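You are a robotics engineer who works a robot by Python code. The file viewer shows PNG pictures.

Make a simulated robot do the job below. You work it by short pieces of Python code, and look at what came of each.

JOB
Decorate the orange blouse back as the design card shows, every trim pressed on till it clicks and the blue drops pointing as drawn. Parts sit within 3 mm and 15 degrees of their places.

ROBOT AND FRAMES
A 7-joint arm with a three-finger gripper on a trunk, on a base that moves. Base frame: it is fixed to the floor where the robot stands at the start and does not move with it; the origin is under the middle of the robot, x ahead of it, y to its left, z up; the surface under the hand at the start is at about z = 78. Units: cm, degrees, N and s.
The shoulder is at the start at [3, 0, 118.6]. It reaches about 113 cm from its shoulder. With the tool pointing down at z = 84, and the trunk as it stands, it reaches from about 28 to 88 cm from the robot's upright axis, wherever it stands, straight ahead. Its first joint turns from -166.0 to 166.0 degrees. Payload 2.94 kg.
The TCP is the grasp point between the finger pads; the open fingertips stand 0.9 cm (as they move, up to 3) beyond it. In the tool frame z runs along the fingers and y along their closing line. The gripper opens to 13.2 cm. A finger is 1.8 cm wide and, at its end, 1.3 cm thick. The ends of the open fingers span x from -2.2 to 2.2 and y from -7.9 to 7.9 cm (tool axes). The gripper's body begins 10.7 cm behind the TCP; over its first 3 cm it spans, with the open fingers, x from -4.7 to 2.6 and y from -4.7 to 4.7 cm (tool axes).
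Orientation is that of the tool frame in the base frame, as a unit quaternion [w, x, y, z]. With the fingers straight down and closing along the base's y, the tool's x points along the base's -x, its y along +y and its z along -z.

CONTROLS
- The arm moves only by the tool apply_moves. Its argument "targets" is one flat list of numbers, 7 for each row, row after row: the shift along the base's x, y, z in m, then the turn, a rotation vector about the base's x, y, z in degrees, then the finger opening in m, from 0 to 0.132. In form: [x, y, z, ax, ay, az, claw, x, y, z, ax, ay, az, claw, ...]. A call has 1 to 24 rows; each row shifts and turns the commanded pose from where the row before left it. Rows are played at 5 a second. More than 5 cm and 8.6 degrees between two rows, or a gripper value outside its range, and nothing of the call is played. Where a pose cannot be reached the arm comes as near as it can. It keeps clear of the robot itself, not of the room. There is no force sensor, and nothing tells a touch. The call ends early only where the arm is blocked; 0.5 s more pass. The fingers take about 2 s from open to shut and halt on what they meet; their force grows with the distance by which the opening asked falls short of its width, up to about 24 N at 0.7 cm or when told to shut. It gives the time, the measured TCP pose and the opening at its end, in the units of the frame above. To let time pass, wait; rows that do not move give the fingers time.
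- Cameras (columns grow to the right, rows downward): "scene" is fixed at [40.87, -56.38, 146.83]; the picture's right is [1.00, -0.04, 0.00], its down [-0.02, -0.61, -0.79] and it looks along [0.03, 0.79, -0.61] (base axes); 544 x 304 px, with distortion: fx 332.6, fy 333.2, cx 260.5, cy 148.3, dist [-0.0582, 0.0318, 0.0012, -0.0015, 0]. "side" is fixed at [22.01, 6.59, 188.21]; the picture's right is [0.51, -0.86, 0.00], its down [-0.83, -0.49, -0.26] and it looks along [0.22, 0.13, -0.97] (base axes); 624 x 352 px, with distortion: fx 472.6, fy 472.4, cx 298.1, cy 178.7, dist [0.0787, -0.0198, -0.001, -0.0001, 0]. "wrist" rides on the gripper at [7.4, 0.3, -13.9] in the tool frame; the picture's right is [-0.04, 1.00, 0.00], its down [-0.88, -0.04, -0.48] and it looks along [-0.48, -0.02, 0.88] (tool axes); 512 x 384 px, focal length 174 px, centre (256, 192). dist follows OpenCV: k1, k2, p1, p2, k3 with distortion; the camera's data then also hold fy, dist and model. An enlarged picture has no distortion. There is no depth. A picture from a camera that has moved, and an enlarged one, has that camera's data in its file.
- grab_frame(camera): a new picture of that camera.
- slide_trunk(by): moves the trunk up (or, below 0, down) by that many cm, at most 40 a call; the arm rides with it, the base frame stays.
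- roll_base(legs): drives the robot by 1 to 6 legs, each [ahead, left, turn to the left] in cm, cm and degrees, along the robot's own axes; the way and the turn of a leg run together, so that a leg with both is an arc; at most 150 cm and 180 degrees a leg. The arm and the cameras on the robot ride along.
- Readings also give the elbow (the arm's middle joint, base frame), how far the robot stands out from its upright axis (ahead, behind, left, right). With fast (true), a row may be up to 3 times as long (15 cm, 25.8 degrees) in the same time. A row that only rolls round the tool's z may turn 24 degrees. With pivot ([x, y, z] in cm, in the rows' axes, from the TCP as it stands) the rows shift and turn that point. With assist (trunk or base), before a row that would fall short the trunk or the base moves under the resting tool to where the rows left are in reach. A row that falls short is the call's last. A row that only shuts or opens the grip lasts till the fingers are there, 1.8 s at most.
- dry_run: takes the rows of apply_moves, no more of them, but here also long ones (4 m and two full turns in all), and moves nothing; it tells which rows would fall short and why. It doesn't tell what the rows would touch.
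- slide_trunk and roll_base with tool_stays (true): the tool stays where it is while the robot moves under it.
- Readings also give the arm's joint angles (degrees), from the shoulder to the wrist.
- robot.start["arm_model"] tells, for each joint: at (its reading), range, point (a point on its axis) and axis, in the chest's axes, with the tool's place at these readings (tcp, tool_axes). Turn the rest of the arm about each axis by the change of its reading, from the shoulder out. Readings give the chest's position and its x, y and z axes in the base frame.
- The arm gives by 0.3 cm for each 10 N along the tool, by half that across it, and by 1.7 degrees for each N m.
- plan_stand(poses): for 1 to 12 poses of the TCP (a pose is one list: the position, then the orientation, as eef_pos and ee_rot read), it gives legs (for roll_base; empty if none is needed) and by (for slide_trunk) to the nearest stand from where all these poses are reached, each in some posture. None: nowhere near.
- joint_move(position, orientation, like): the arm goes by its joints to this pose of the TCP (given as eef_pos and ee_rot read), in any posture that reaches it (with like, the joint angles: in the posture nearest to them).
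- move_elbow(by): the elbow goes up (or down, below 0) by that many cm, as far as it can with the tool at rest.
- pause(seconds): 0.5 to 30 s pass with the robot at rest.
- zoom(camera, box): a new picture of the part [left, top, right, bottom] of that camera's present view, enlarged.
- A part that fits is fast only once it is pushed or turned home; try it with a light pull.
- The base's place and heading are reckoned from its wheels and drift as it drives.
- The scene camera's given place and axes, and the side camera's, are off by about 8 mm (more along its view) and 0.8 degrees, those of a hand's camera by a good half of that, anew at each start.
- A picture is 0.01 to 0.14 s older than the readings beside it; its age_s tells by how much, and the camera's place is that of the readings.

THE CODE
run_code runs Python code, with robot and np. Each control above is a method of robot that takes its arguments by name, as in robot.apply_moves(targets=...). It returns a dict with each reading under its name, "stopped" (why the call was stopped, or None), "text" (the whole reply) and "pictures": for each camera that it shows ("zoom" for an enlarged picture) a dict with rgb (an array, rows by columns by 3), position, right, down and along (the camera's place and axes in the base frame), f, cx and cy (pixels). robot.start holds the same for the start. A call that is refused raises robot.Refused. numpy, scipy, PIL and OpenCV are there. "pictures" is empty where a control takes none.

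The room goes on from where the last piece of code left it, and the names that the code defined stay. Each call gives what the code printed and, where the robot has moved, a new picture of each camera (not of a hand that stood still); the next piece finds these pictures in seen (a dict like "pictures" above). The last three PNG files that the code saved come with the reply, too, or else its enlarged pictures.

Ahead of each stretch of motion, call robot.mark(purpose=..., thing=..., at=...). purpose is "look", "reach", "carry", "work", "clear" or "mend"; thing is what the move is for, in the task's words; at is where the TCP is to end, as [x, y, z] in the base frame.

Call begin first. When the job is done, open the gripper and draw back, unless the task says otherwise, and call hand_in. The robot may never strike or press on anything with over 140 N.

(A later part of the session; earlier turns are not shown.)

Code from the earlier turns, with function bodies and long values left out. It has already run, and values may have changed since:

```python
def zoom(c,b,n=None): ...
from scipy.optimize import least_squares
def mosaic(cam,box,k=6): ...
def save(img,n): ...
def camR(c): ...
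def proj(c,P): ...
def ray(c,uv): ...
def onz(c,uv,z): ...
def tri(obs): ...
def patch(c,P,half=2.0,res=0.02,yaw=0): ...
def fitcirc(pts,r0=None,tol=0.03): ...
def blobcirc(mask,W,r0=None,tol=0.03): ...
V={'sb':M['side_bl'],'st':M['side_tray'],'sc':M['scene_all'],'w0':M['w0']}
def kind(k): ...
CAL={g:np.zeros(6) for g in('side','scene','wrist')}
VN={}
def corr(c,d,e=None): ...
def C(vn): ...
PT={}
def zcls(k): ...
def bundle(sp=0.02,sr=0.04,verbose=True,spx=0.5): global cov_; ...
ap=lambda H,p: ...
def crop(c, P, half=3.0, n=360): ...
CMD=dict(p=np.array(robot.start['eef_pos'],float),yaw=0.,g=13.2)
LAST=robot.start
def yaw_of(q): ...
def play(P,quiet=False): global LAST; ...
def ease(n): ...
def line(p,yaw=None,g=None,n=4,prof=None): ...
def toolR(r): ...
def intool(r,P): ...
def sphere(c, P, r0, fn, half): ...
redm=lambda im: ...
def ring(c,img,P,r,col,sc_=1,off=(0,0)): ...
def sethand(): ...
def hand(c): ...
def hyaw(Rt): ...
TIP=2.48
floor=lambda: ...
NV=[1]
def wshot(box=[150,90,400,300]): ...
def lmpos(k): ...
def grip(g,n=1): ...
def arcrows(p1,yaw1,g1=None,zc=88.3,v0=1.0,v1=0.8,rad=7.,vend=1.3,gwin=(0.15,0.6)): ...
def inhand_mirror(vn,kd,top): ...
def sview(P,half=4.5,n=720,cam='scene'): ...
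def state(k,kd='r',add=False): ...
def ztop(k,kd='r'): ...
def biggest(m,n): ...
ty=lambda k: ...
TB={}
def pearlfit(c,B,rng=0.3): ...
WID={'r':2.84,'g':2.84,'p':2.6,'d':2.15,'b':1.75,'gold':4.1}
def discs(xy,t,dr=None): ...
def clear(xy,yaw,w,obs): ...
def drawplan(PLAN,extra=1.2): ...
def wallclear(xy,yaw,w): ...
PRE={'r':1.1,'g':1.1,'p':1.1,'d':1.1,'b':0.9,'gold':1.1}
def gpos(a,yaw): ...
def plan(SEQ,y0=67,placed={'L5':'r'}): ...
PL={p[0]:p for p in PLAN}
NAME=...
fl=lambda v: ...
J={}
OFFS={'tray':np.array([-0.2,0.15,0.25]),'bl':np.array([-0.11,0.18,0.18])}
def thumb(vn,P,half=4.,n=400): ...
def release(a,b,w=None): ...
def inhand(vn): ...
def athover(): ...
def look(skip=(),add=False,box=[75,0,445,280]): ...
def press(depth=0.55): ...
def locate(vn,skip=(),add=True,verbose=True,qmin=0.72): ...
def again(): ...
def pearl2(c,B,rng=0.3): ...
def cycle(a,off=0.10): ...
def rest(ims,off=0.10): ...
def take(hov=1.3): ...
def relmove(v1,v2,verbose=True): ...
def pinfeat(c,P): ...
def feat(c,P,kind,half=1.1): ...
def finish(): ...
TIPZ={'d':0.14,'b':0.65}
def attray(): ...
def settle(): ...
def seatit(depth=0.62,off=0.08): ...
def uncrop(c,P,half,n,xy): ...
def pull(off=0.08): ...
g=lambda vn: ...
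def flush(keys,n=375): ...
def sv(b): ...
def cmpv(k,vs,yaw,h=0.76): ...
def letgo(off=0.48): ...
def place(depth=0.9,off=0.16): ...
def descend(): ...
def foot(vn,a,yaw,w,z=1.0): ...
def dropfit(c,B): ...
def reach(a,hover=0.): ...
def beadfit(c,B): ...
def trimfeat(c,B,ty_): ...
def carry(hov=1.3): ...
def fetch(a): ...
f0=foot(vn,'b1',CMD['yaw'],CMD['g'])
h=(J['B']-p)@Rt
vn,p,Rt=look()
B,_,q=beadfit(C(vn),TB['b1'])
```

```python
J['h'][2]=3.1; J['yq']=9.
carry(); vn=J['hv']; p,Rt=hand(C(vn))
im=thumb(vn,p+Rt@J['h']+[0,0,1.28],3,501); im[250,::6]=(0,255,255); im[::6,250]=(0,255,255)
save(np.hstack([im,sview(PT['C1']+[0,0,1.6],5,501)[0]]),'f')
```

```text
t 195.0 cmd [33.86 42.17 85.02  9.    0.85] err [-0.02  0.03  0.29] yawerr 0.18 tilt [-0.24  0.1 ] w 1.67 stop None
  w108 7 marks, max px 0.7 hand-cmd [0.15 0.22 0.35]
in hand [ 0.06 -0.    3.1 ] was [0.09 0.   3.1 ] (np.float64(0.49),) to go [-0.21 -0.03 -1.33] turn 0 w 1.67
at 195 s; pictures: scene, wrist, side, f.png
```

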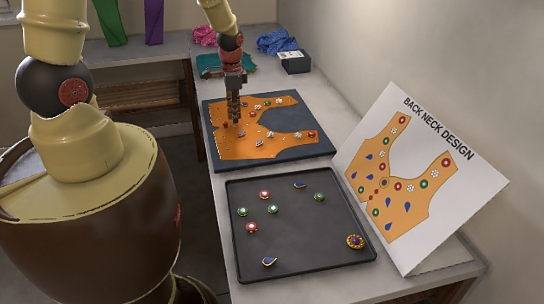

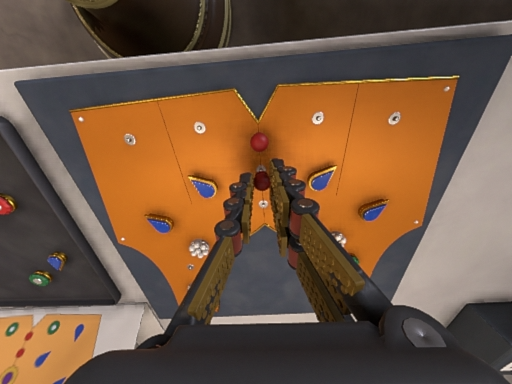

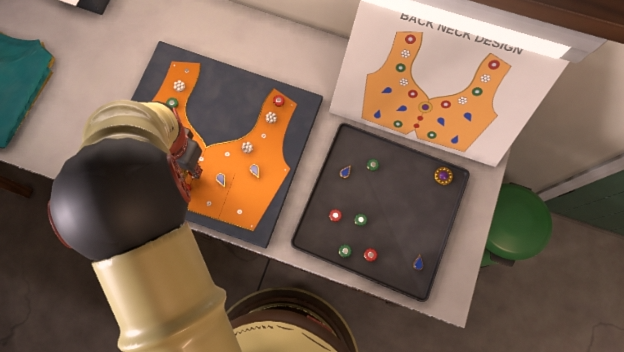

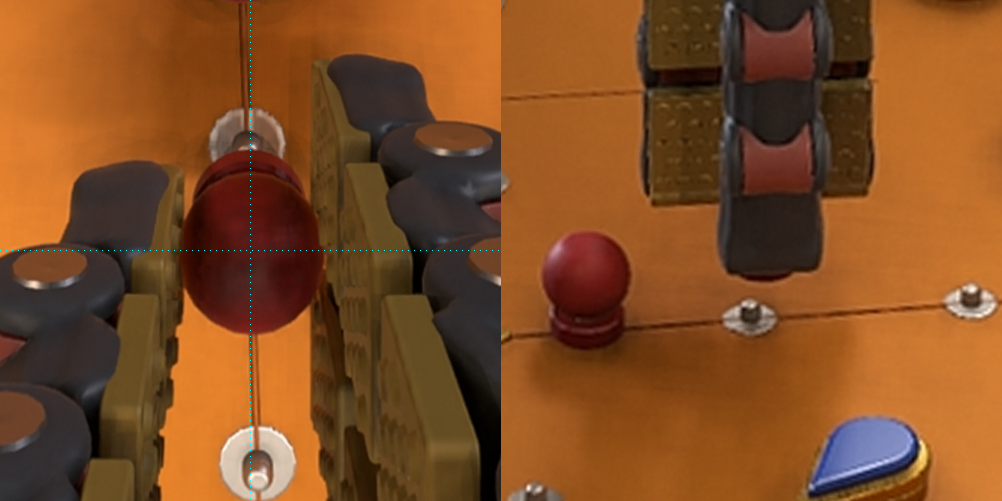

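```python
J['go']=J['go']+Rt@[0.03,-0.01,0]
place(0.85,0.17)
```

```text
t 196.7 cmd [33.62 42.13 82.84  9.    0.85] err [0.07 0.05 1.06] yawerr 0.18 tilt [-0.35  0.09] w 1.67 stop None
  w109 7 marks, max px 1.3 hand-cmd [0.12 0.21 1.21]
pressed: trim-seat [-0.07 -0.03  0.01] in hand [ 0.07 -0.02  3.1 ] None deflection 0.86
t 197.8 cmd [33.62 42.13 83.87  9.    0.85] err [0.07 0.05 0.03] yawerr 0.18 tilt [-0.34 -0.03] w 1.67 stop None
  w110 6 marks, max px 1.3 hand-cmd [0.12 0.21 0.17]
  tracked 127 median px 0.23 hand moved [-0.004 -0.002  0.001]
pulled: in hand [ 0.07 -0.01  3.1 ] None
t 198.8 cmd [33.62 42.13 83.59  9.    2.62] err [0.01 0.08 0.25] yawerr 0.06 tilt [-0.33 -0.14] w 2.63 stop None
  w111 5 marks, max px 0.3 hand-cmd [0.11 0.24 0.27]
  tracked 127 median px 0.28 hand moved [-0.01   0.024 -0.179]
C1 released: off place [-0.02 -0.02] dir err None (np.float64(0.49),)
at 199 s; pictures: scene, wrist, side, s.png
```

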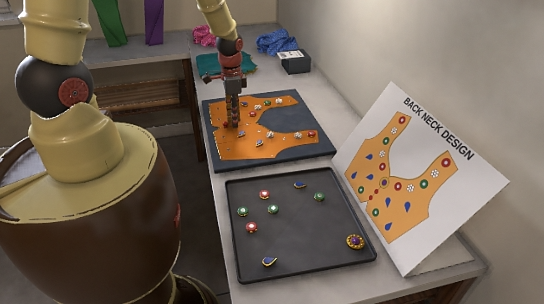

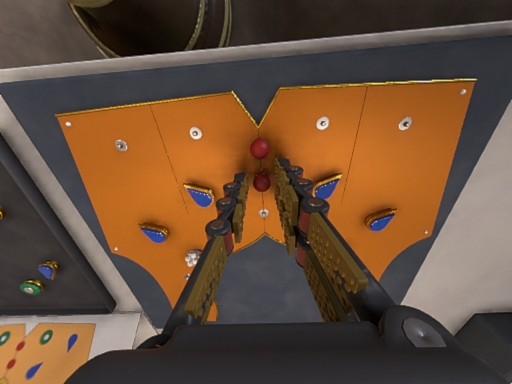

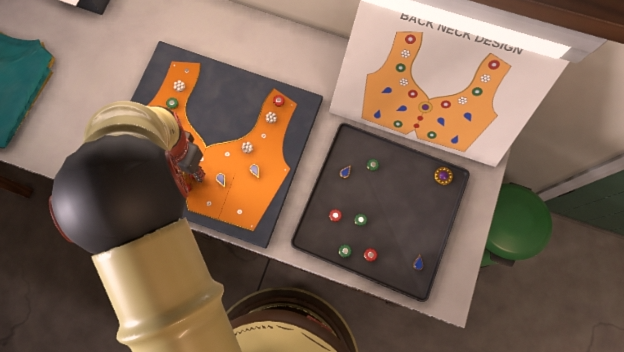

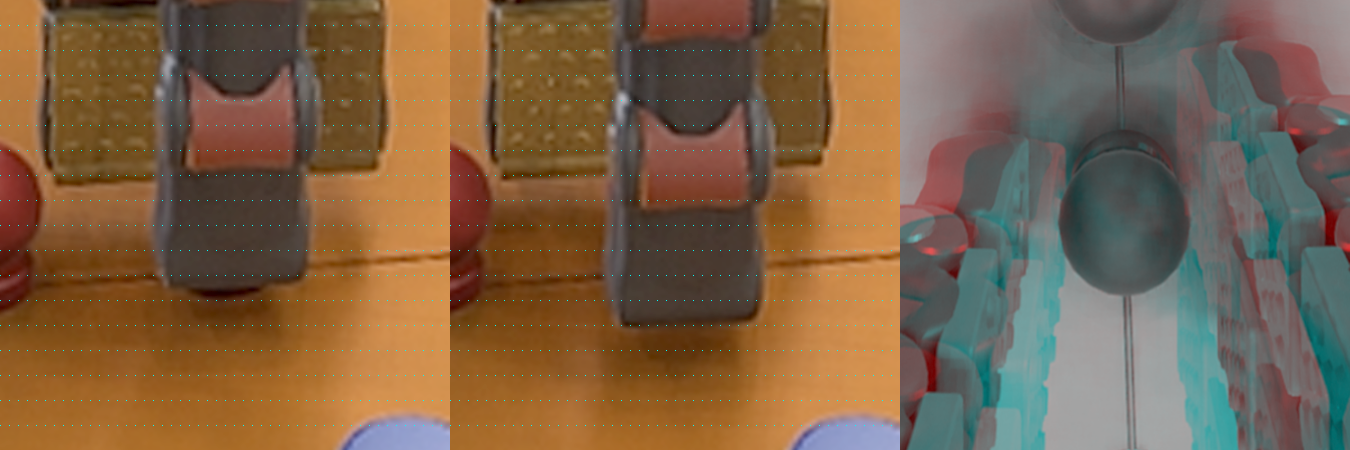

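```python
def reach(a,hover=0.):
    v0=2.3 if J.get('t') in('b','gold') else 1.5
    OFFS['tray']=np.array([-0.08,0.2,0.29]); OFFS['bl']=np.array([-0.0,0.21,0.32])
    _,b,yp,yq,c1,c2=PL[a]; t=ty(a); tip=TIPZ.get(t,0.2)
    tgt=np.r_[gpos(a,yp),floor()+tip+TIP]; J.clear(); J.update(a=a,b=b,t=t,tgt=tgt,yp=yp,yq=yq)
    robot.mark(purpose='reach',thing=NAME[t],at=fl(tgt))
    play(arcrows(tgt+[0,0,hover]-OFFS['tray'],yp,WID[t]+PRE[t],v0=v0,v1=max(0.5,1.5-hover)))
    return attray()
fetch('d1'); place()
```

```text
t 201.8 cmd [52.8  12.03 81.48 -6.9   3.15] err [0.19 0.03 0.26] yawerr 0.13 tilt [-0.11  0.01] w 3.14 stop None
  w112 3 marks, max px 1.4 hand-cmd [0.12 0.08 0.4 ]
trim seen [-0.   -0.01  0.  ] -6.940913238790557 (0.89, 0.94) hand-target [ 0.2  -0.12  0.11]
t 202.9 cmd [52.59 12.14 81.37 -6.9   1.25] err [-0.07  0.04  0.19] yawerr 0.13 tilt [-0.12 -0.11] w 2.11 stop None
  w113 3 marks, max px 1.1 hand-cmd [0.1  0.12 0.41]
gripped: hand moved [-0.02  0.04  0.01] trim moved [0.02 0.02 0.  ] -7.367848832738304
t 206.7 cmd [26.93 54.29 84.55 11.37  1.25] err [0.   0.05 0.22] yawerr -0.12 tilt [-0.08 -0.35] w 2.11 stop None
  w114 5 marks, max px 0.3 hand-cmd [0.09 0.21 0.35]
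in hand [-0.06 -0.01  2.63] was [-0.05 -0.02  2.63] (0.85, 0.86) to go [-0.09  0.   -1.33] turn -0.0 w 2.11
t 208.4 cmd [26.83 54.29 82.32 11.37  1.25] err [0.1  0.   1.14] yawerr -0.23 tilt [-0.07 -0.47] w 2.11 stop None
  w115 3 marks, max px 0.2 hand-cmd [0.12 0.23 1.19]
pressed: trim-seat [ 0.04  0.01 -0.06] in hand [-0.07 -0.02  2.63] 10.792702280030568 deflection 0.84
t 209.5 cmd [26.83 54.29 83.35 11.37  1.25] err [0.1  0.   0.12] yawerr -0.12 tilt [-0.18 -0.48] w 2.11 stop None
  w116 3 marks, max px 0.2 hand-cmd [0.13 0.22 0.16]
  tracked 42 median px 0.16 hand moved [ 0.007 -0.003 -0.005]
pulled: in hand [-0.07 -0.01  2.63] 10.721777419124976
t 210.6 cmd [26.83 54.29 83.06 11.37  3.06] err [-0.07  0.2   0.24] yawerr -0.23 tilt [-0.24  0.09] w 3.07 stop None
  w117 3 marks, max px 0.1 hand-cmd [0.11 0.32 0.41]
  tracked 41 median px 0.18 hand moved [-0.019  0.107 -0.045]
LD3 released: off place [ 0.01 -0.01] dir err 0.0 (0.86, 0.92)
at 211 s; pictures: scene, wrist, side, f.png, s.png
```

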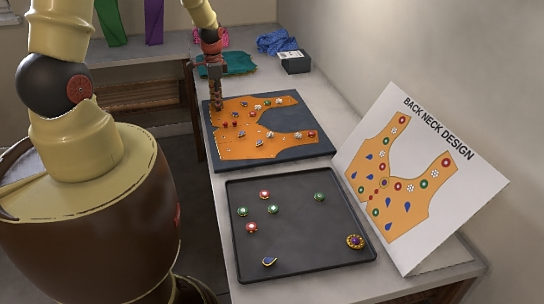

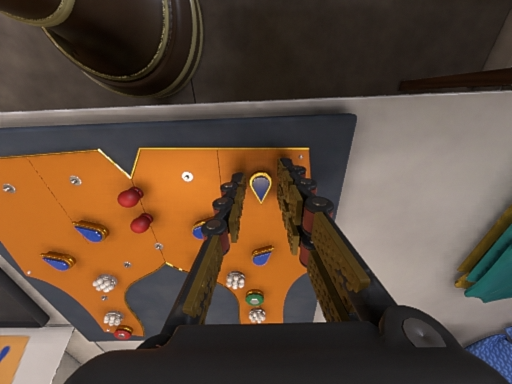

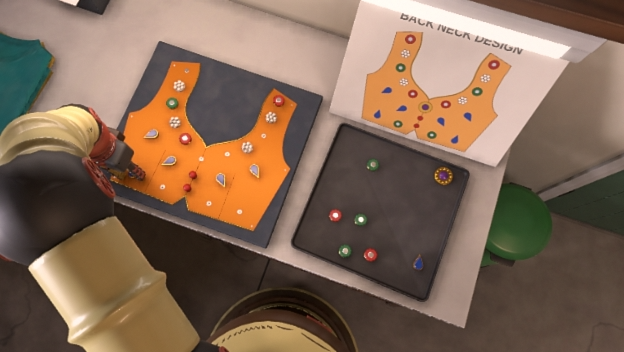

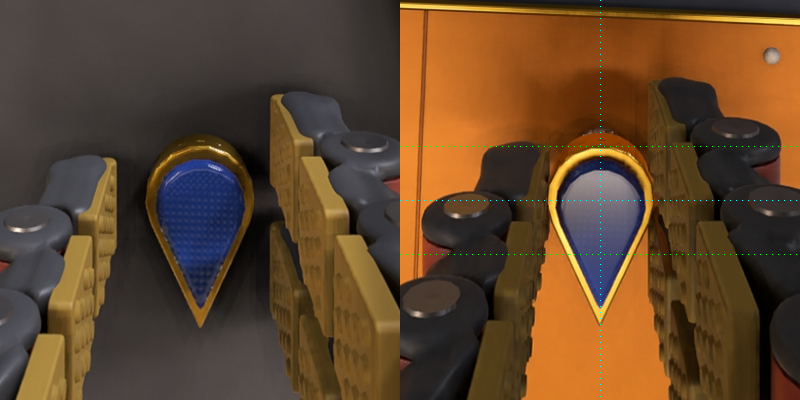

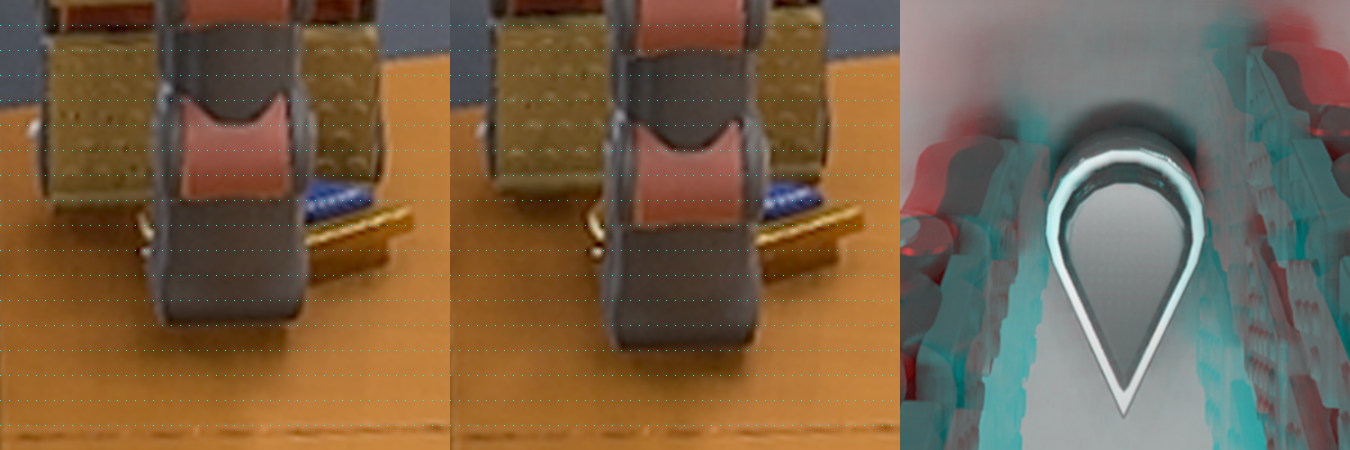

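```python
fetch('d6'); place()
```

```text
t 215.7 cmd [ 42.5  -12.75  81.48  17.7    3.15] err [-0.02  0.09  0.2 ] yawerr -0.21 tilt [0.21 0.15] w 3.07 stop None
  w118 2 marks, max px 0.1 hand-cmd [0.01 0.19 0.24]
trim seen [-0.01 -0.    0.  ] 17.188235721898735 (0.87, 1.0) hand-target [ 0.09 -0.01 -0.05]
t 217.3 cmd [ 42.5  -12.75  81.48  17.7    1.25] err [-0.03  0.09  0.2 ] yawerr -0.21 tilt [0.1  0.13] w 2.11 stop None
  w119 2 marks, max px 0.1 hand-cmd [-0.01  0.21  0.22]
gripped: hand moved [-0.01  0.01 -0.02] trim moved [ 0.02 -0.02  0.  ] 17.655819390954235
t 220.6 cmd [32.09 28.39 84.47 10.94  1.25] err [0.08 0.26 0.04] yawerr 0.19 tilt [-0.01  0.11] w 2.11 stop None
  w120 4 marks, max px 1.7 hand-cmd [0.1  0.29 0.22]
in hand [ 0.05 -0.02  2.55] was [ 0.08 -0.01  2.55] (0.85, 0.83) to go [-0.13 -0.08 -1.2 ] turn 5.1 w 2.11
t 222.4 cmd [31.95 28.31 82.37 16.03  1.25] err [-0.01  0.26  0.82] yawerr -0.05 tilt [-0.2  -0.26] w 2.08 stop None
  w121 4 marks, max px 2.5 hand-cmd [0.09 0.26 0.94]
pressed: trim-seat [ 0.05 -0.01 -0.18] in hand [-0.03 -0.01  2.55] 10.623961989072228 deflection 0.72
t 224.0 cmd [31.95 28.31 83.15 16.03  1.25] err [-0.01  0.26  0.03] yawerr 0.07 tilt [-0.21 -0.15] w 2.08 stop None
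  w122 3 marks, max px 0.3 hand-cmd [0.12 0.28 0.13]
  tracked 40 median px 0.14 hand moved [ 0.001 -0.004 -0.018]
pulled: in hand [-0.05 -0.01  2.55] 10.801419119998599
t 225.4 cmd [31.95 28.31 82.86 16.03  3.06] err [-0.18  0.03  0.3 ] yawerr 0.07 tilt [-0.21 -0.15] w 3.1 stop None
  w123 4 marks, max px 2.4 hand-cmd [-0.05  0.25  0.42]
  tracked 39 median px 0.17 hand moved [-0.133 -0.006 -0.03 ]
RD3 released: off place [-0.02 -0.03] dir err -0.5 (0.85, 0.93)
at 225 s; pictures: scene, wrist, side, f.png, s.png
```

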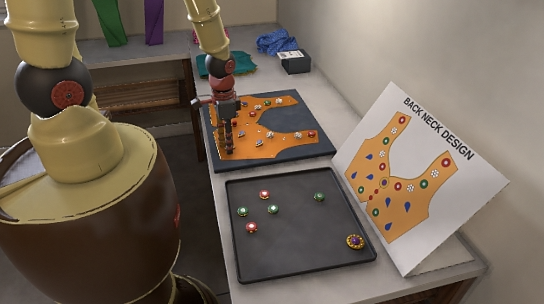

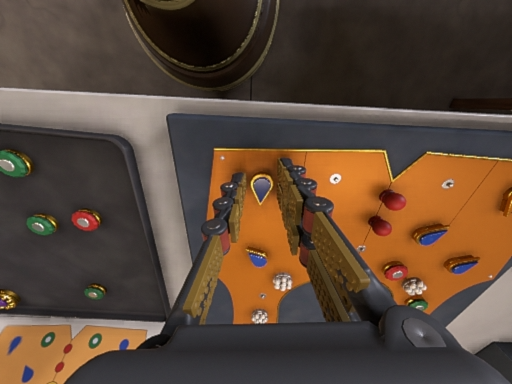

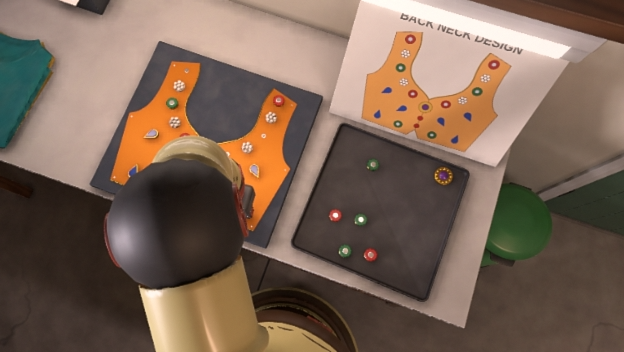

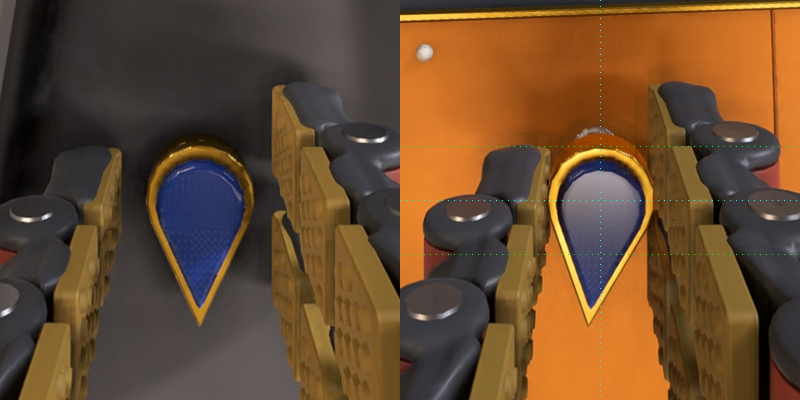

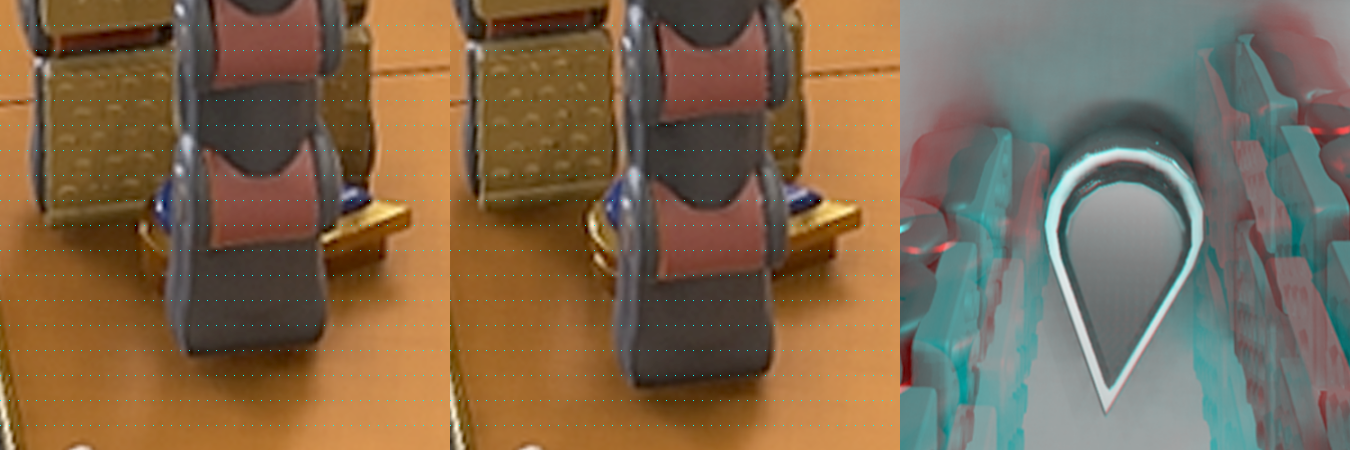

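```python
PL['gold']=('gold','C0',3.,-3.,0,0); print(wallclear(TB['gold'],3,5.2),wallclear(TB['gold'],0,5.2),wallclear(TB['gold'],8,5.2))
vn=reach('gold'); ims=[thumb(vn,TB['gold']+[0,0,.9])]; save(ims[0],'f'); settle()
im=take(); im[200,::6]=(0,255,255); im[::6,200]=(0,255,255); ims.append(im); ims.append(sview(PT['C0']+[0,0,1.6],5,400)[0]); save(np.hstack(ims),'f')
```

```text
0.8854753148839762 0.6942556003884732 1.219551627786899
t 229.5 cmd [64.16 -8.37 81.54  3.    5.2 ] err [ 0.09  0.16 -0.06] yawerr 0.09 tilt [ 0.01 -0.23] w 5.18 stop None
  w124 0 marks, max px None hand-cmd [ 0.17  0.23 -0.01]
trim seen [0.06 0.04 0.  ] None (np.float64(1.07), np.float64(0.98)) hand-target [ 0.25  0.03 -0.3 ]
Traceback (most recent call last):
  File "code80", line 3, in <module>
    vn=reach('gold'); ims=[thumb(vn,TB['gold']+[0,0,.9])]; save(ims[0],'f'); settle()
                                                                             ~~~~~~^^
  File "code47", line 18, in settle
    assert np.linalg.norm(e[:2])<0.35 and abs(e[2])<0.3 and abs(dy)<5,('off',e,dy)
           ^^^^^^^^^^^^^^^^^^^^^^^^^^^^^^^^^^^^^^^^^^^^^^^^^^^^^^^^^^
AssertionError: ('off', array([-0.19724882,  0.01439436,  0.30174311]), 0)
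at 230 s; pictures: scene, wrist, side, f.png
```

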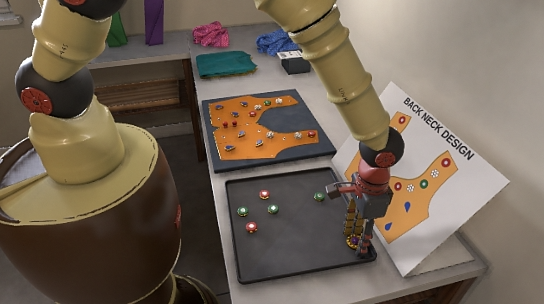

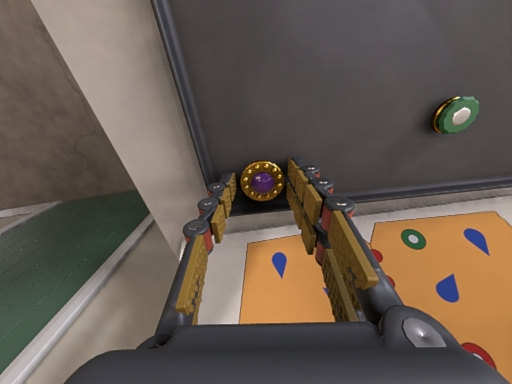

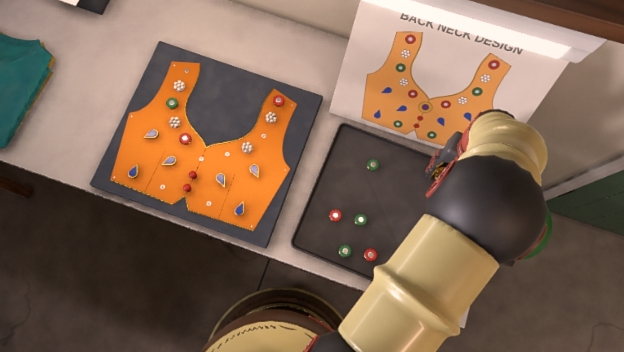

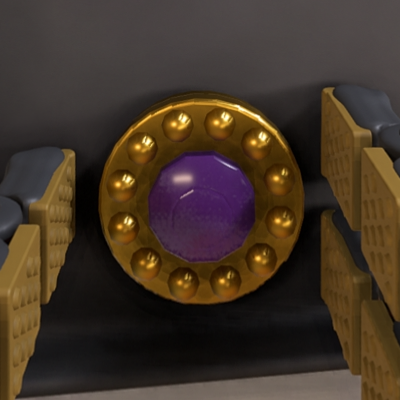

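```python
vn=wshot([190,70,500,230]); VN.pop(vn,None); c=C(vn)
f=feat(c,PT['g1'],'g',1.4); u1=proj(c,f[0])[0]; print(f[1:])
B,_,q=trimfeat(c,TB['gold'],'gold'); u2=proj(c,B+[0,0,1.05])[0]
Ps=np.array([PT['g1'],TB['gold']+[0.03,0.02,1.05]]); U=np.array([u1,u2])
o=least_squares(lambda e:np.r_[((proj(corr(V[vn],CAL['wrist'],e),Ps)-U)/np.array([[1.],[2.]])).ravel(),e/[.12,.12,.12,.08,.08,.08]],np.zeros(6)); VN[vn]=o.x
p,Rt=hand(C(vn)); print(o.x.round(2),'hand-cmd',(p-CMD['p']).round(2),'hand-target',(p-J['tgt']).round(2))
B,_,q=trimfeat(C(vn),TB['gold'],'gold'); J.update(B=B,p=p,vn=vn); print(((B-p)@Rt).round(2))
save(sview(TB['gold']+[0,0,.9],5,700)[0],'f')
```

```text
(np.float64(0.6411467648438852), np.float64(0.9993156009414635))
[-0.02 -0.03 -0.05  0.    0.   -0.03] hand-cmd [0.12 0.2  0.02] hand-target [ 0.2   0.   -0.27]
[0.18 0.04 2.41]
at 230 s; pictures: f.png
```

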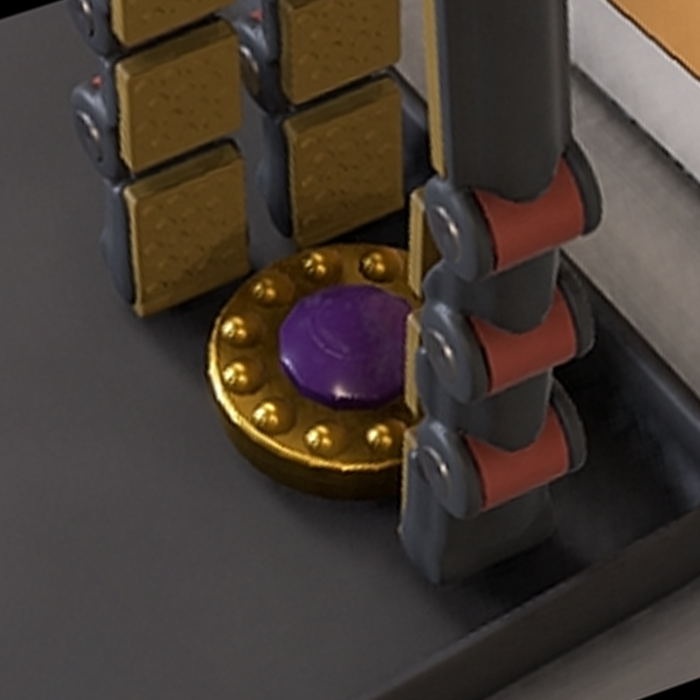

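```python
q=CMD['p']+Rt@[0.17,0.04,0]+[0,0,0.25]
play([np.r_[q,CMD['yaw'],CMD['g']],np.r_[q,CMD['yaw'],3.2]]); J['w']=LAST['gripper_width']
vn=wshot([190,70,500,230]); c=C(vn)
f=feat(c,PT['g1'],'g',1.4); u1=proj(c,f[0])[0]
B,_,q=trimfeat(c,TB['gold'],'gold'); U=np.array([u1,proj(c,B+[0,0,1.05])[0]])
o=least_squares(lambda e:np.r_[((proj(corr(V[vn],CAL['wrist'],e),Ps)-U)/np.array([[1.],[4.]])).ravel(),e/[.12,.12,.12,.08,.08,.08]],np.zeros(6)); VN[vn]=o.x
p,Rt=hand(C(vn)); B,_,q=trimfeat(C(vn),TB['gold'],'gold'); J['h']=(B-p)@Rt; print(J['h'].round(2),(p-CMD['p']).round(2))
assert abs(J['w']-4.1)<0.3 and J['h'][2]>2.52
im=carry(); im[200,::6]=(0,255,255); im[::6,200]=(0,255,255); save(np.hstack([im,sview(PT['C0']+[0,0,1.6],5,400)[0]]),'f')
```

```text
t 230.8 cmd [63.99 -8.34 81.79  3.    3.2 ] err [0.11 0.21 0.04] yawerr 0.09 tilt [-0.11 -0.35] w 4.13 stop None
[-0.05 -0.01  2.86] [0.07 0.23 0.22]
t 234.8 cmd [38.09 43.01 84.78 -3.    3.2 ] err [0.07 0.09 0.04] yawerr 0.25 tilt [-0.12 -0.23] w 4.13 stop None
  w127 4 marks, max px 0.6 hand-cmd [0.19 0.24 0.2 ]
in hand [-0.07 -0.01  2.86] was [-0.05 -0.01  2.86] (np.float64(1.06), np.float64(1.0)) to go [-0.2  -0.02 -1.18] turn 0 w 4.13
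at 235 s; pictures: scene, wrist, side, f.png
```

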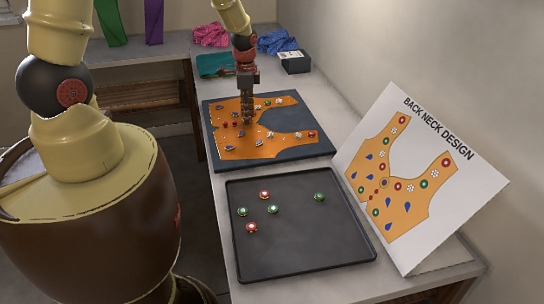

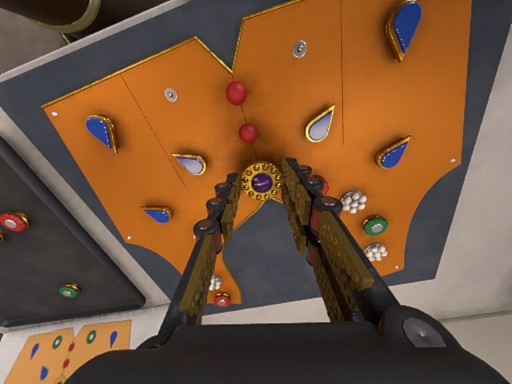

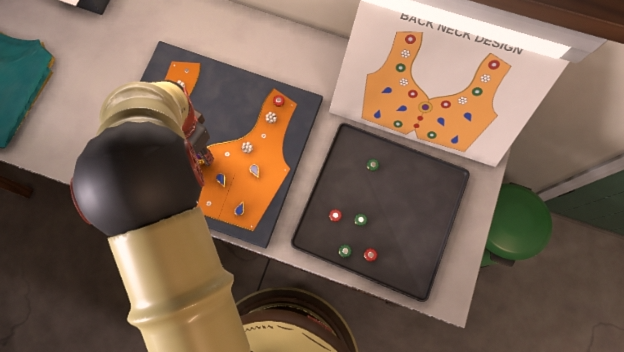

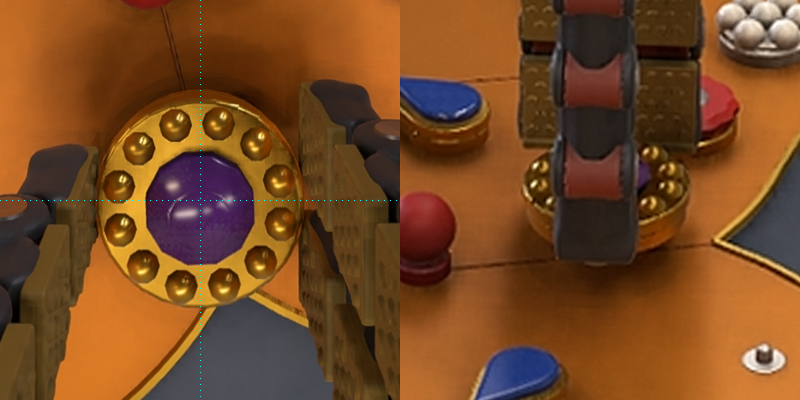

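```python
J['h'][2]=2.77; athover(); place(0.9,0.15)
```

```text
w128 4 marks, max px 0.6 hand-cmd [0.19 0.24 0.2 ]
in hand [-0.03 -0.01  2.77] was [-0.07 -0.01  2.77] (np.float64(1.06), np.float64(1.0)) to go [-0.16 -0.02 -1.27] turn 0 w 4.13
t 236.6 cmd [37.93 42.98 82.61 -3.    3.2 ] err [0.01 0.14 0.88] yawerr 0.02 tilt [-0.24 -0.57] w 4.13 stop None
  w129 4 marks, max px 0.5 hand-cmd [0.17 0.27 1.  ]
pressed: trim-seat [ 0.01 -0.   -0.1 ] in hand [-0.07 -0.02  2.77] None deflection 0.8
t 237.7 cmd [37.93 42.98 83.46 -3.    3.2 ] err [ 0.03  0.05 -0.12] yawerr 0.25 tilt [-0.13 -0.57] w 4.13 stop None
  w130 3 marks, max px 0.3 hand-cmd [0.16 0.26 0.07]
  tracked 156 median px 0.18 hand moved [ 0.003 -0.017 -0.094]
pulled: in hand [-0.1  -0.    2.77] None
t 238.9 cmd [37.93 42.98 83.16 -3.    5.08] err [-0.07  0.29  0.05] yawerr 0.25 tilt [-0.12 -0.11] w 5.1 stop None
  w131 3 marks, max px 1.5 hand-cmd [0.03 0.33 0.19]
  tracked 154 median px 0.26 hand moved [-0.134  0.09  -0.189]
C0 released: off place [-0.03 -0.  ] dir err None (np.float64(1.06), np.float64(1.0))
at 239 s; pictures: scene, wrist, side, s.png
```

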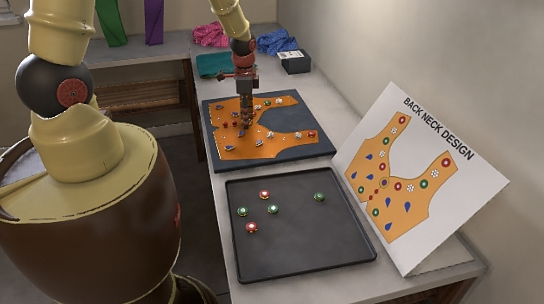

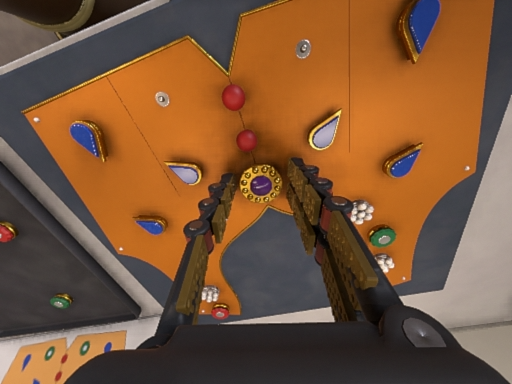

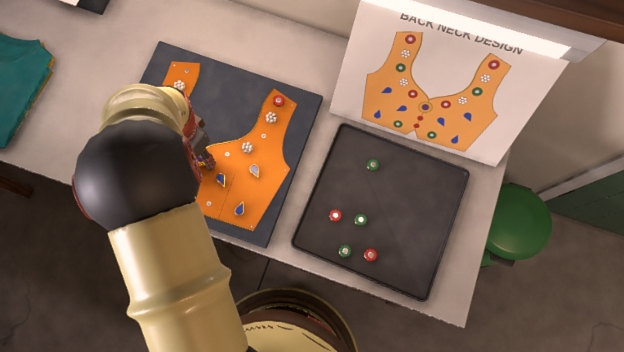

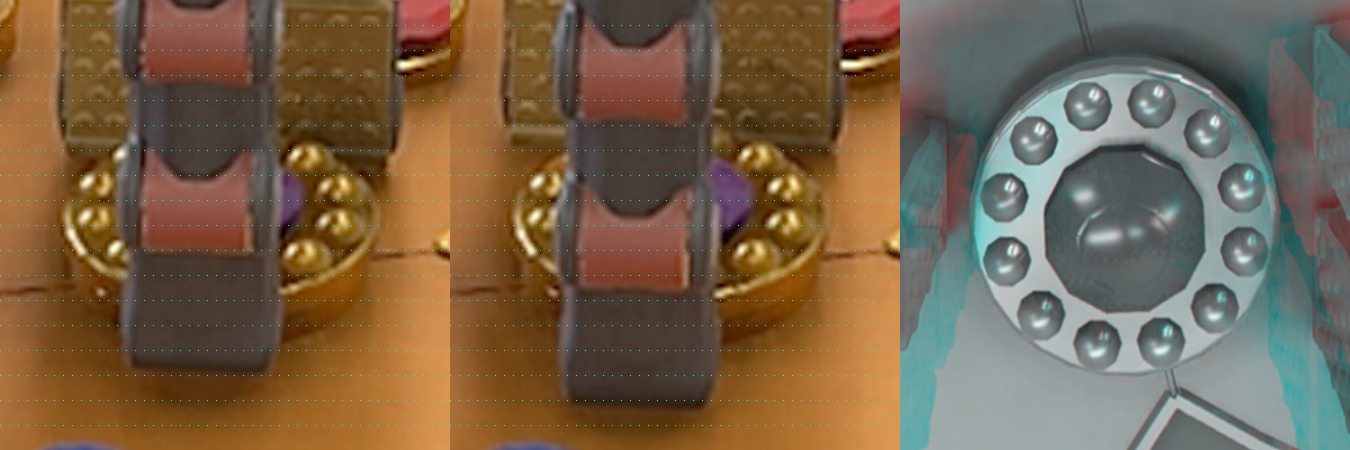

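```python
def look(skip=(),add=False,box=[40,0,480,280]):
    vn=wshot(box); p,Rt=locate(vn,skip=skip,add=add)
    for v in [v for v in V if v[0]=='w' and v[1:].isdigit() and 20<int(v[1:])<NV[0]-8]: V[v]['rgb']=V[v]['rgb'][:1,:1]
    return vn,p,Rt
def reach(a,hover=0.):
    v0=2.0 if J.get('t') in('b','gold') else 1.5
    OFFS['tray']=np.array([0.05,0.18,0.26]); OFFS['bl']=np.array([0.1,0.24,0.28])
    _,b,yp,yq,c1,c2=PL[a]; t=ty(a); tip=TIPZ.get(t,0.2)
    tgt=np.r_[gpos(a,yp),floor()+tip+TIP]; J.clear(); J.update(a=a,b=b,t=t,tgt=tgt,yp=yp,yq=yq)
    robot.mark(purpose='reach',thing=NAME[t],at=fl(tgt))
    play(arcrows(tgt+[0,0,hover]-OFFS['tray'],yp,WID[t]+PRE[t],v0=v0,v1=max(0.5,1.5-hover)))
    return attray()
fetch('g1'); place(0.8,0.14)
```

```text
t 242.0 cmd [58.04  7.23 81.57 -3.    3.94] err [ 0.09  0.24 -0.06] yawerr 0.25 tilt [-0.11  0.  ] w 3.91 stop None
  w132 1 marks, max px 0.0 hand-cmd [0.13 0.37 0.11]
trim seen [-0.  0.  0.] None (np.float64(0.63), np.float64(1.02)) hand-target [ 0.08  0.19 -0.15]
t 243.1 cmd [57.97  7.05 81.72 -3.    1.94] err [0.16 0.36 0.05] yawerr 0.25 tilt [-0.12 -0.11] w 2.85 stop None
  w133 0 marks, max px None hand-cmd [0.22 0.36 0.11]
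gripped: hand moved [ 0.1  -0.01 -0.  ] trim moved [ 0.04 -0.02  0.  ] None
t 246.1 cmd [50.61 33.37 84.63 -3.    1.94] err [ 0.08  0.27 -0.01] yawerr 0.25 tilt [-0.12 -0.11] w 2.85 stop None
  w134 5 marks, max px 0.9 hand-cmd [0.11 0.28 0.21]
in hand [ 0.05 -0.02  2.68] was [ 0.05 -0.01  2.68] (np.float64(0.64), np.float64(1.0)) to go [ 0.01 -0.03 -1.23] turn 0 w 2.85
t 247.8 cmd [50.62 33.34 82.6  -3.    1.94] err [0.08 0.2  0.91] yawerr 0.25 tilt [-0.23 -0.11] w 2.82 stop None
  w135 4 marks, max px 0.3 hand-cmd [0.09 0.27 1.02]
pressed: trim-seat [-0.01 -0.    0.  ] in hand [ 0.03 -0.01  2.68] None deflection 0.8
t 248.9 cmd [50.62 33.34 83.47 -3.    1.94] err [0.08 0.2  0.03] yawerr 0.25 tilt [-0.23 -0.11] w 2.82 stop None
  w136 4 marks, max px 0.5 hand-cmd [0.09 0.28 0.12]
  tracked 123 median px 0.17 hand moved [ 0.002  0.003 -0.018]
pulled: in hand [ 0.03 -0.01  2.68] None
t 250.0 cmd [50.62 33.34 83.16 -3.    3.8 ] err [0.09 0.17 0.05] yawerr 0.14 tilt [0.23 0.11] w 3.8 stop None
  w137 4 marks, max px 0.3 hand-cmd [0.17 0.25 0.28]
  tracked 126 median px 0.19 hand moved [ 0.079 -0.026 -0.162]
R3 released: off place [-0.01 -0.  ] dir err None (np.float64(0.64), np.float64(1.0))
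at 250 s; pictures: scene, wrist, side, f.png, s.png
```

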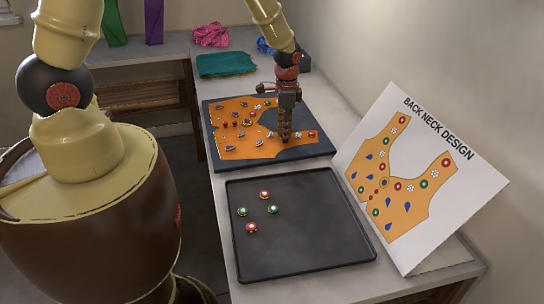

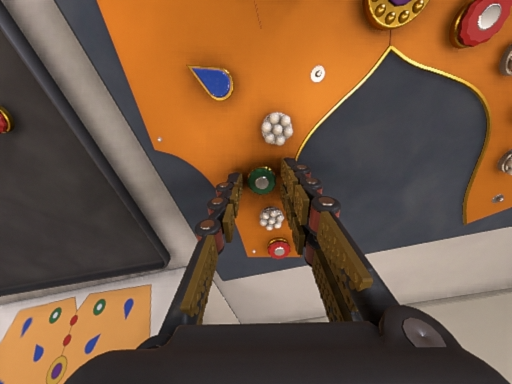

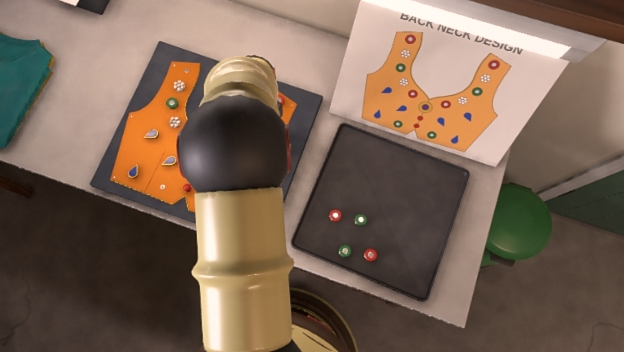

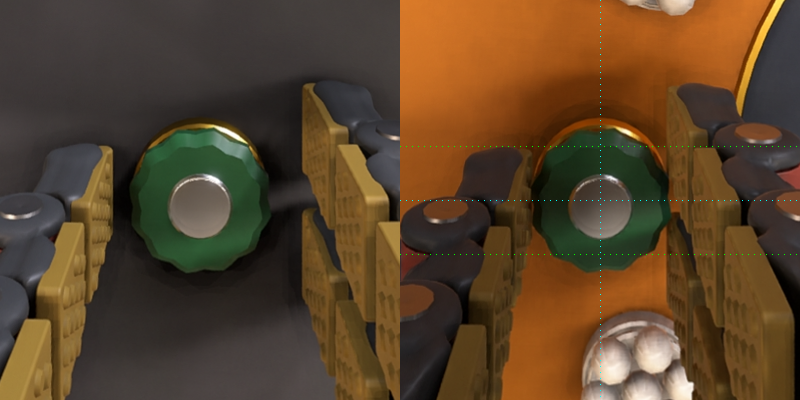

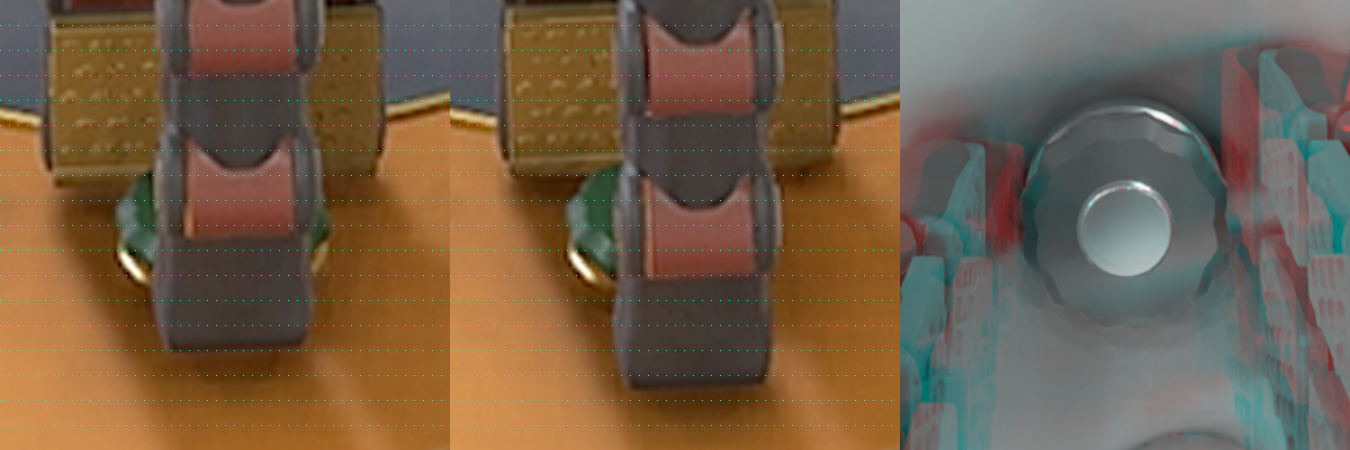

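```python
fetch('g4'); place(0.8,0.14)
```

```text
t 253.6 cmd [36.7   2.9  81.57 -3.    3.94] err [ 0.01 -0.02 -0.12] yawerr 0.14 tilt [ 0.11 -0.12] w 3.92 stop None
  w138 2 marks, max px 0.3 hand-cmd [0.12 0.13 0.03]
trim seen [0. 0. 0.] None (np.float64(0.64), np.float64(0.98)) hand-target [ 0.07 -0.05 -0.23]
t 254.7 cmd [36.63  2.96 81.8  -3.    1.94] err [ 0.12  0.01 -0.02] yawerr 0.14 tilt [-0.01 -0.23] w 2.83 stop None
  w139 2 marks, max px 0.1 hand-cmd [0.17 0.2  0.04]
gripped: hand moved [0.04 0.07 0.01] trim moved [0.01 0.07 0.  ] None
t 258.1 cmd [27.74 46.88 84.65 -3.    1.94] err [0.09 0.28 0.08] yawerr 0.14 tilt [-0.   -0.11] w 2.83 stop None
  w140 3 marks, max px 0.5 hand-cmd [0.22 0.36 0.23]
in hand [ 0.05 -0.02  2.69] was [ 0.04 -0.    2.69] (np.float64(0.69), np.float64(0.84)) to go [-0.11 -0.1  -1.25] turn 0 w 2.83
t 259.8 cmd [27.64 46.77 82.6  -3.    1.94] err [0.05 0.19 0.83] yawerr 0.02 tilt [-0.   -0.11] w 2.83 stop None
  w141 3 marks, max px 0.5 hand-cmd [0.21 0.34 0.99]
pressed: trim-seat [-0.01 -0.02 -0.04] in hand [ 0.05 -0.03  2.69] None deflection 0.76
t 260.9 cmd [27.64 46.77 83.45 -3.    1.94] err [ 0.05  0.19 -0.03] yawerr 0.02 tilt [-0.   -0.11] w 2.83 stop None
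  w142 3 marks, max px 0.5 hand-cmd [0.21 0.34 0.14]
  tracked 46 median px 0.12 hand moved [ 0.003 -0.002 -0.007]
pulled: in hand [ 0.04 -0.02  2.69] None
t 262.2 cmd [27.64 46.77 83.14 -3.    3.78] err [ 0.19  0.22 -0.09] yawerr 0.25 tilt [-0.12 -0.11] w 3.8 stop None
  w143 4 marks, max px 0.8 hand-cmd [0.19 0.31 0.16]
  tracked 36 median px 0.16 hand moved [-0.031 -0.035 -0.285]
LG released: off place [-0.01 -0.02] dir err None (np.float64(0.67), np.float64(1.01))
at 262 s; pictures: scene, wrist, side, f.png, s.png
```

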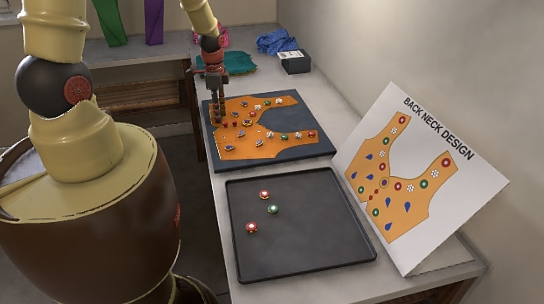

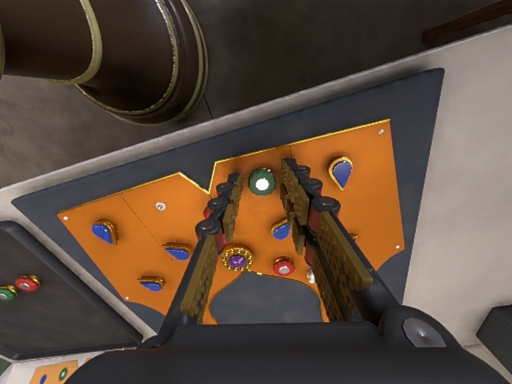

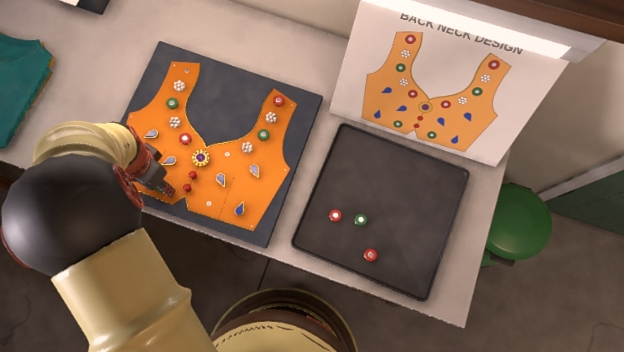

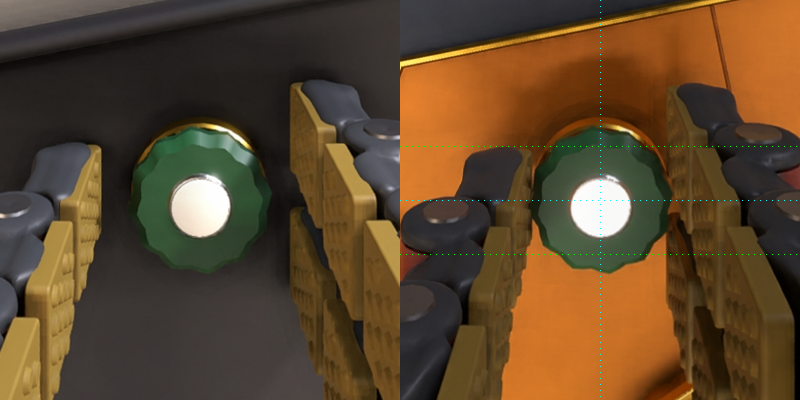

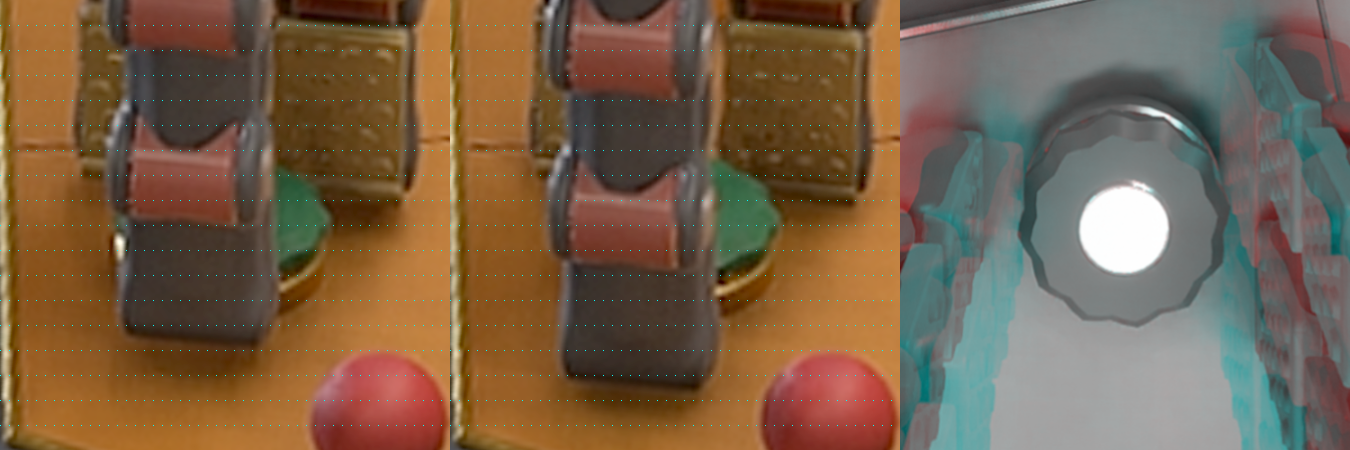

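```python
robot.mark(purpose='work',thing=NAME['g'],at=fl(J['press']))
v_before='w%d'%NV[0]; q=CMD['p']+[0,0,0.22]
play([np.r_[q,CMD['yaw'],CMD['g']],np.r_[q,CMD['yaw'],2.35]])
vn,p,Rt=look(skip=['LG']); J['press']=p; B,d,qq=trimfeat(C(vn),PT['LG']+[0,0,0.135],'g'); J['h']=(B-p)@Rt; print((B-PT['LG']).round(2),J['h'].round(2)); v_grip=vn; off0=p[2]-CMD['p'][2]
play([np.r_[CMD['p']+[0,0,z],CMD['yaw'],2.35] for z in(0.07,0.13,0.13)])
vn,p,Rt=look(skip=['LG']); J['rise']=relmove(v_grip,vn)[2]; J['pv']=vn
B,d,qq=trimfeat(C(vn),PT['LG']+[0,0,0.135],'g'); print((B-PT['LG']).round(2))
save(np.hstack([cmpv('LG',[v_before,v_grip],177,1.0),cmpv('LG',[v_grip,vn],177,1.0)]),'s')
```

```text
t 263.5 cmd [27.64 46.77 83.36 -3.    2.35] err [0.15 0.29 0.11] yawerr 0.25 tilt [-0.23 -0.11] w 2.87 stop None
  w144 3 marks, max px 0.6 hand-cmd [0.21 0.32 0.19]
[ 0.03 -0.05  0.14] [-0.01 -0.02  2.61]
t 264.2 cmd [27.64 46.77 83.49 -3.    2.35] err [0.09 0.21 0.03] yawerr 0.25 tilt [-0.23 -0.11] w 2.87 stop None
  w145 5 marks, max px 0.9 hand-cmd [0.19 0.31 0.22]
  tracked 34 median px 0.1 hand moved [-0.03   0.001  0.165]
[ 0.09 -0.06  0.14]
at 264 s; pictures: scene, wrist, side, s.png
```

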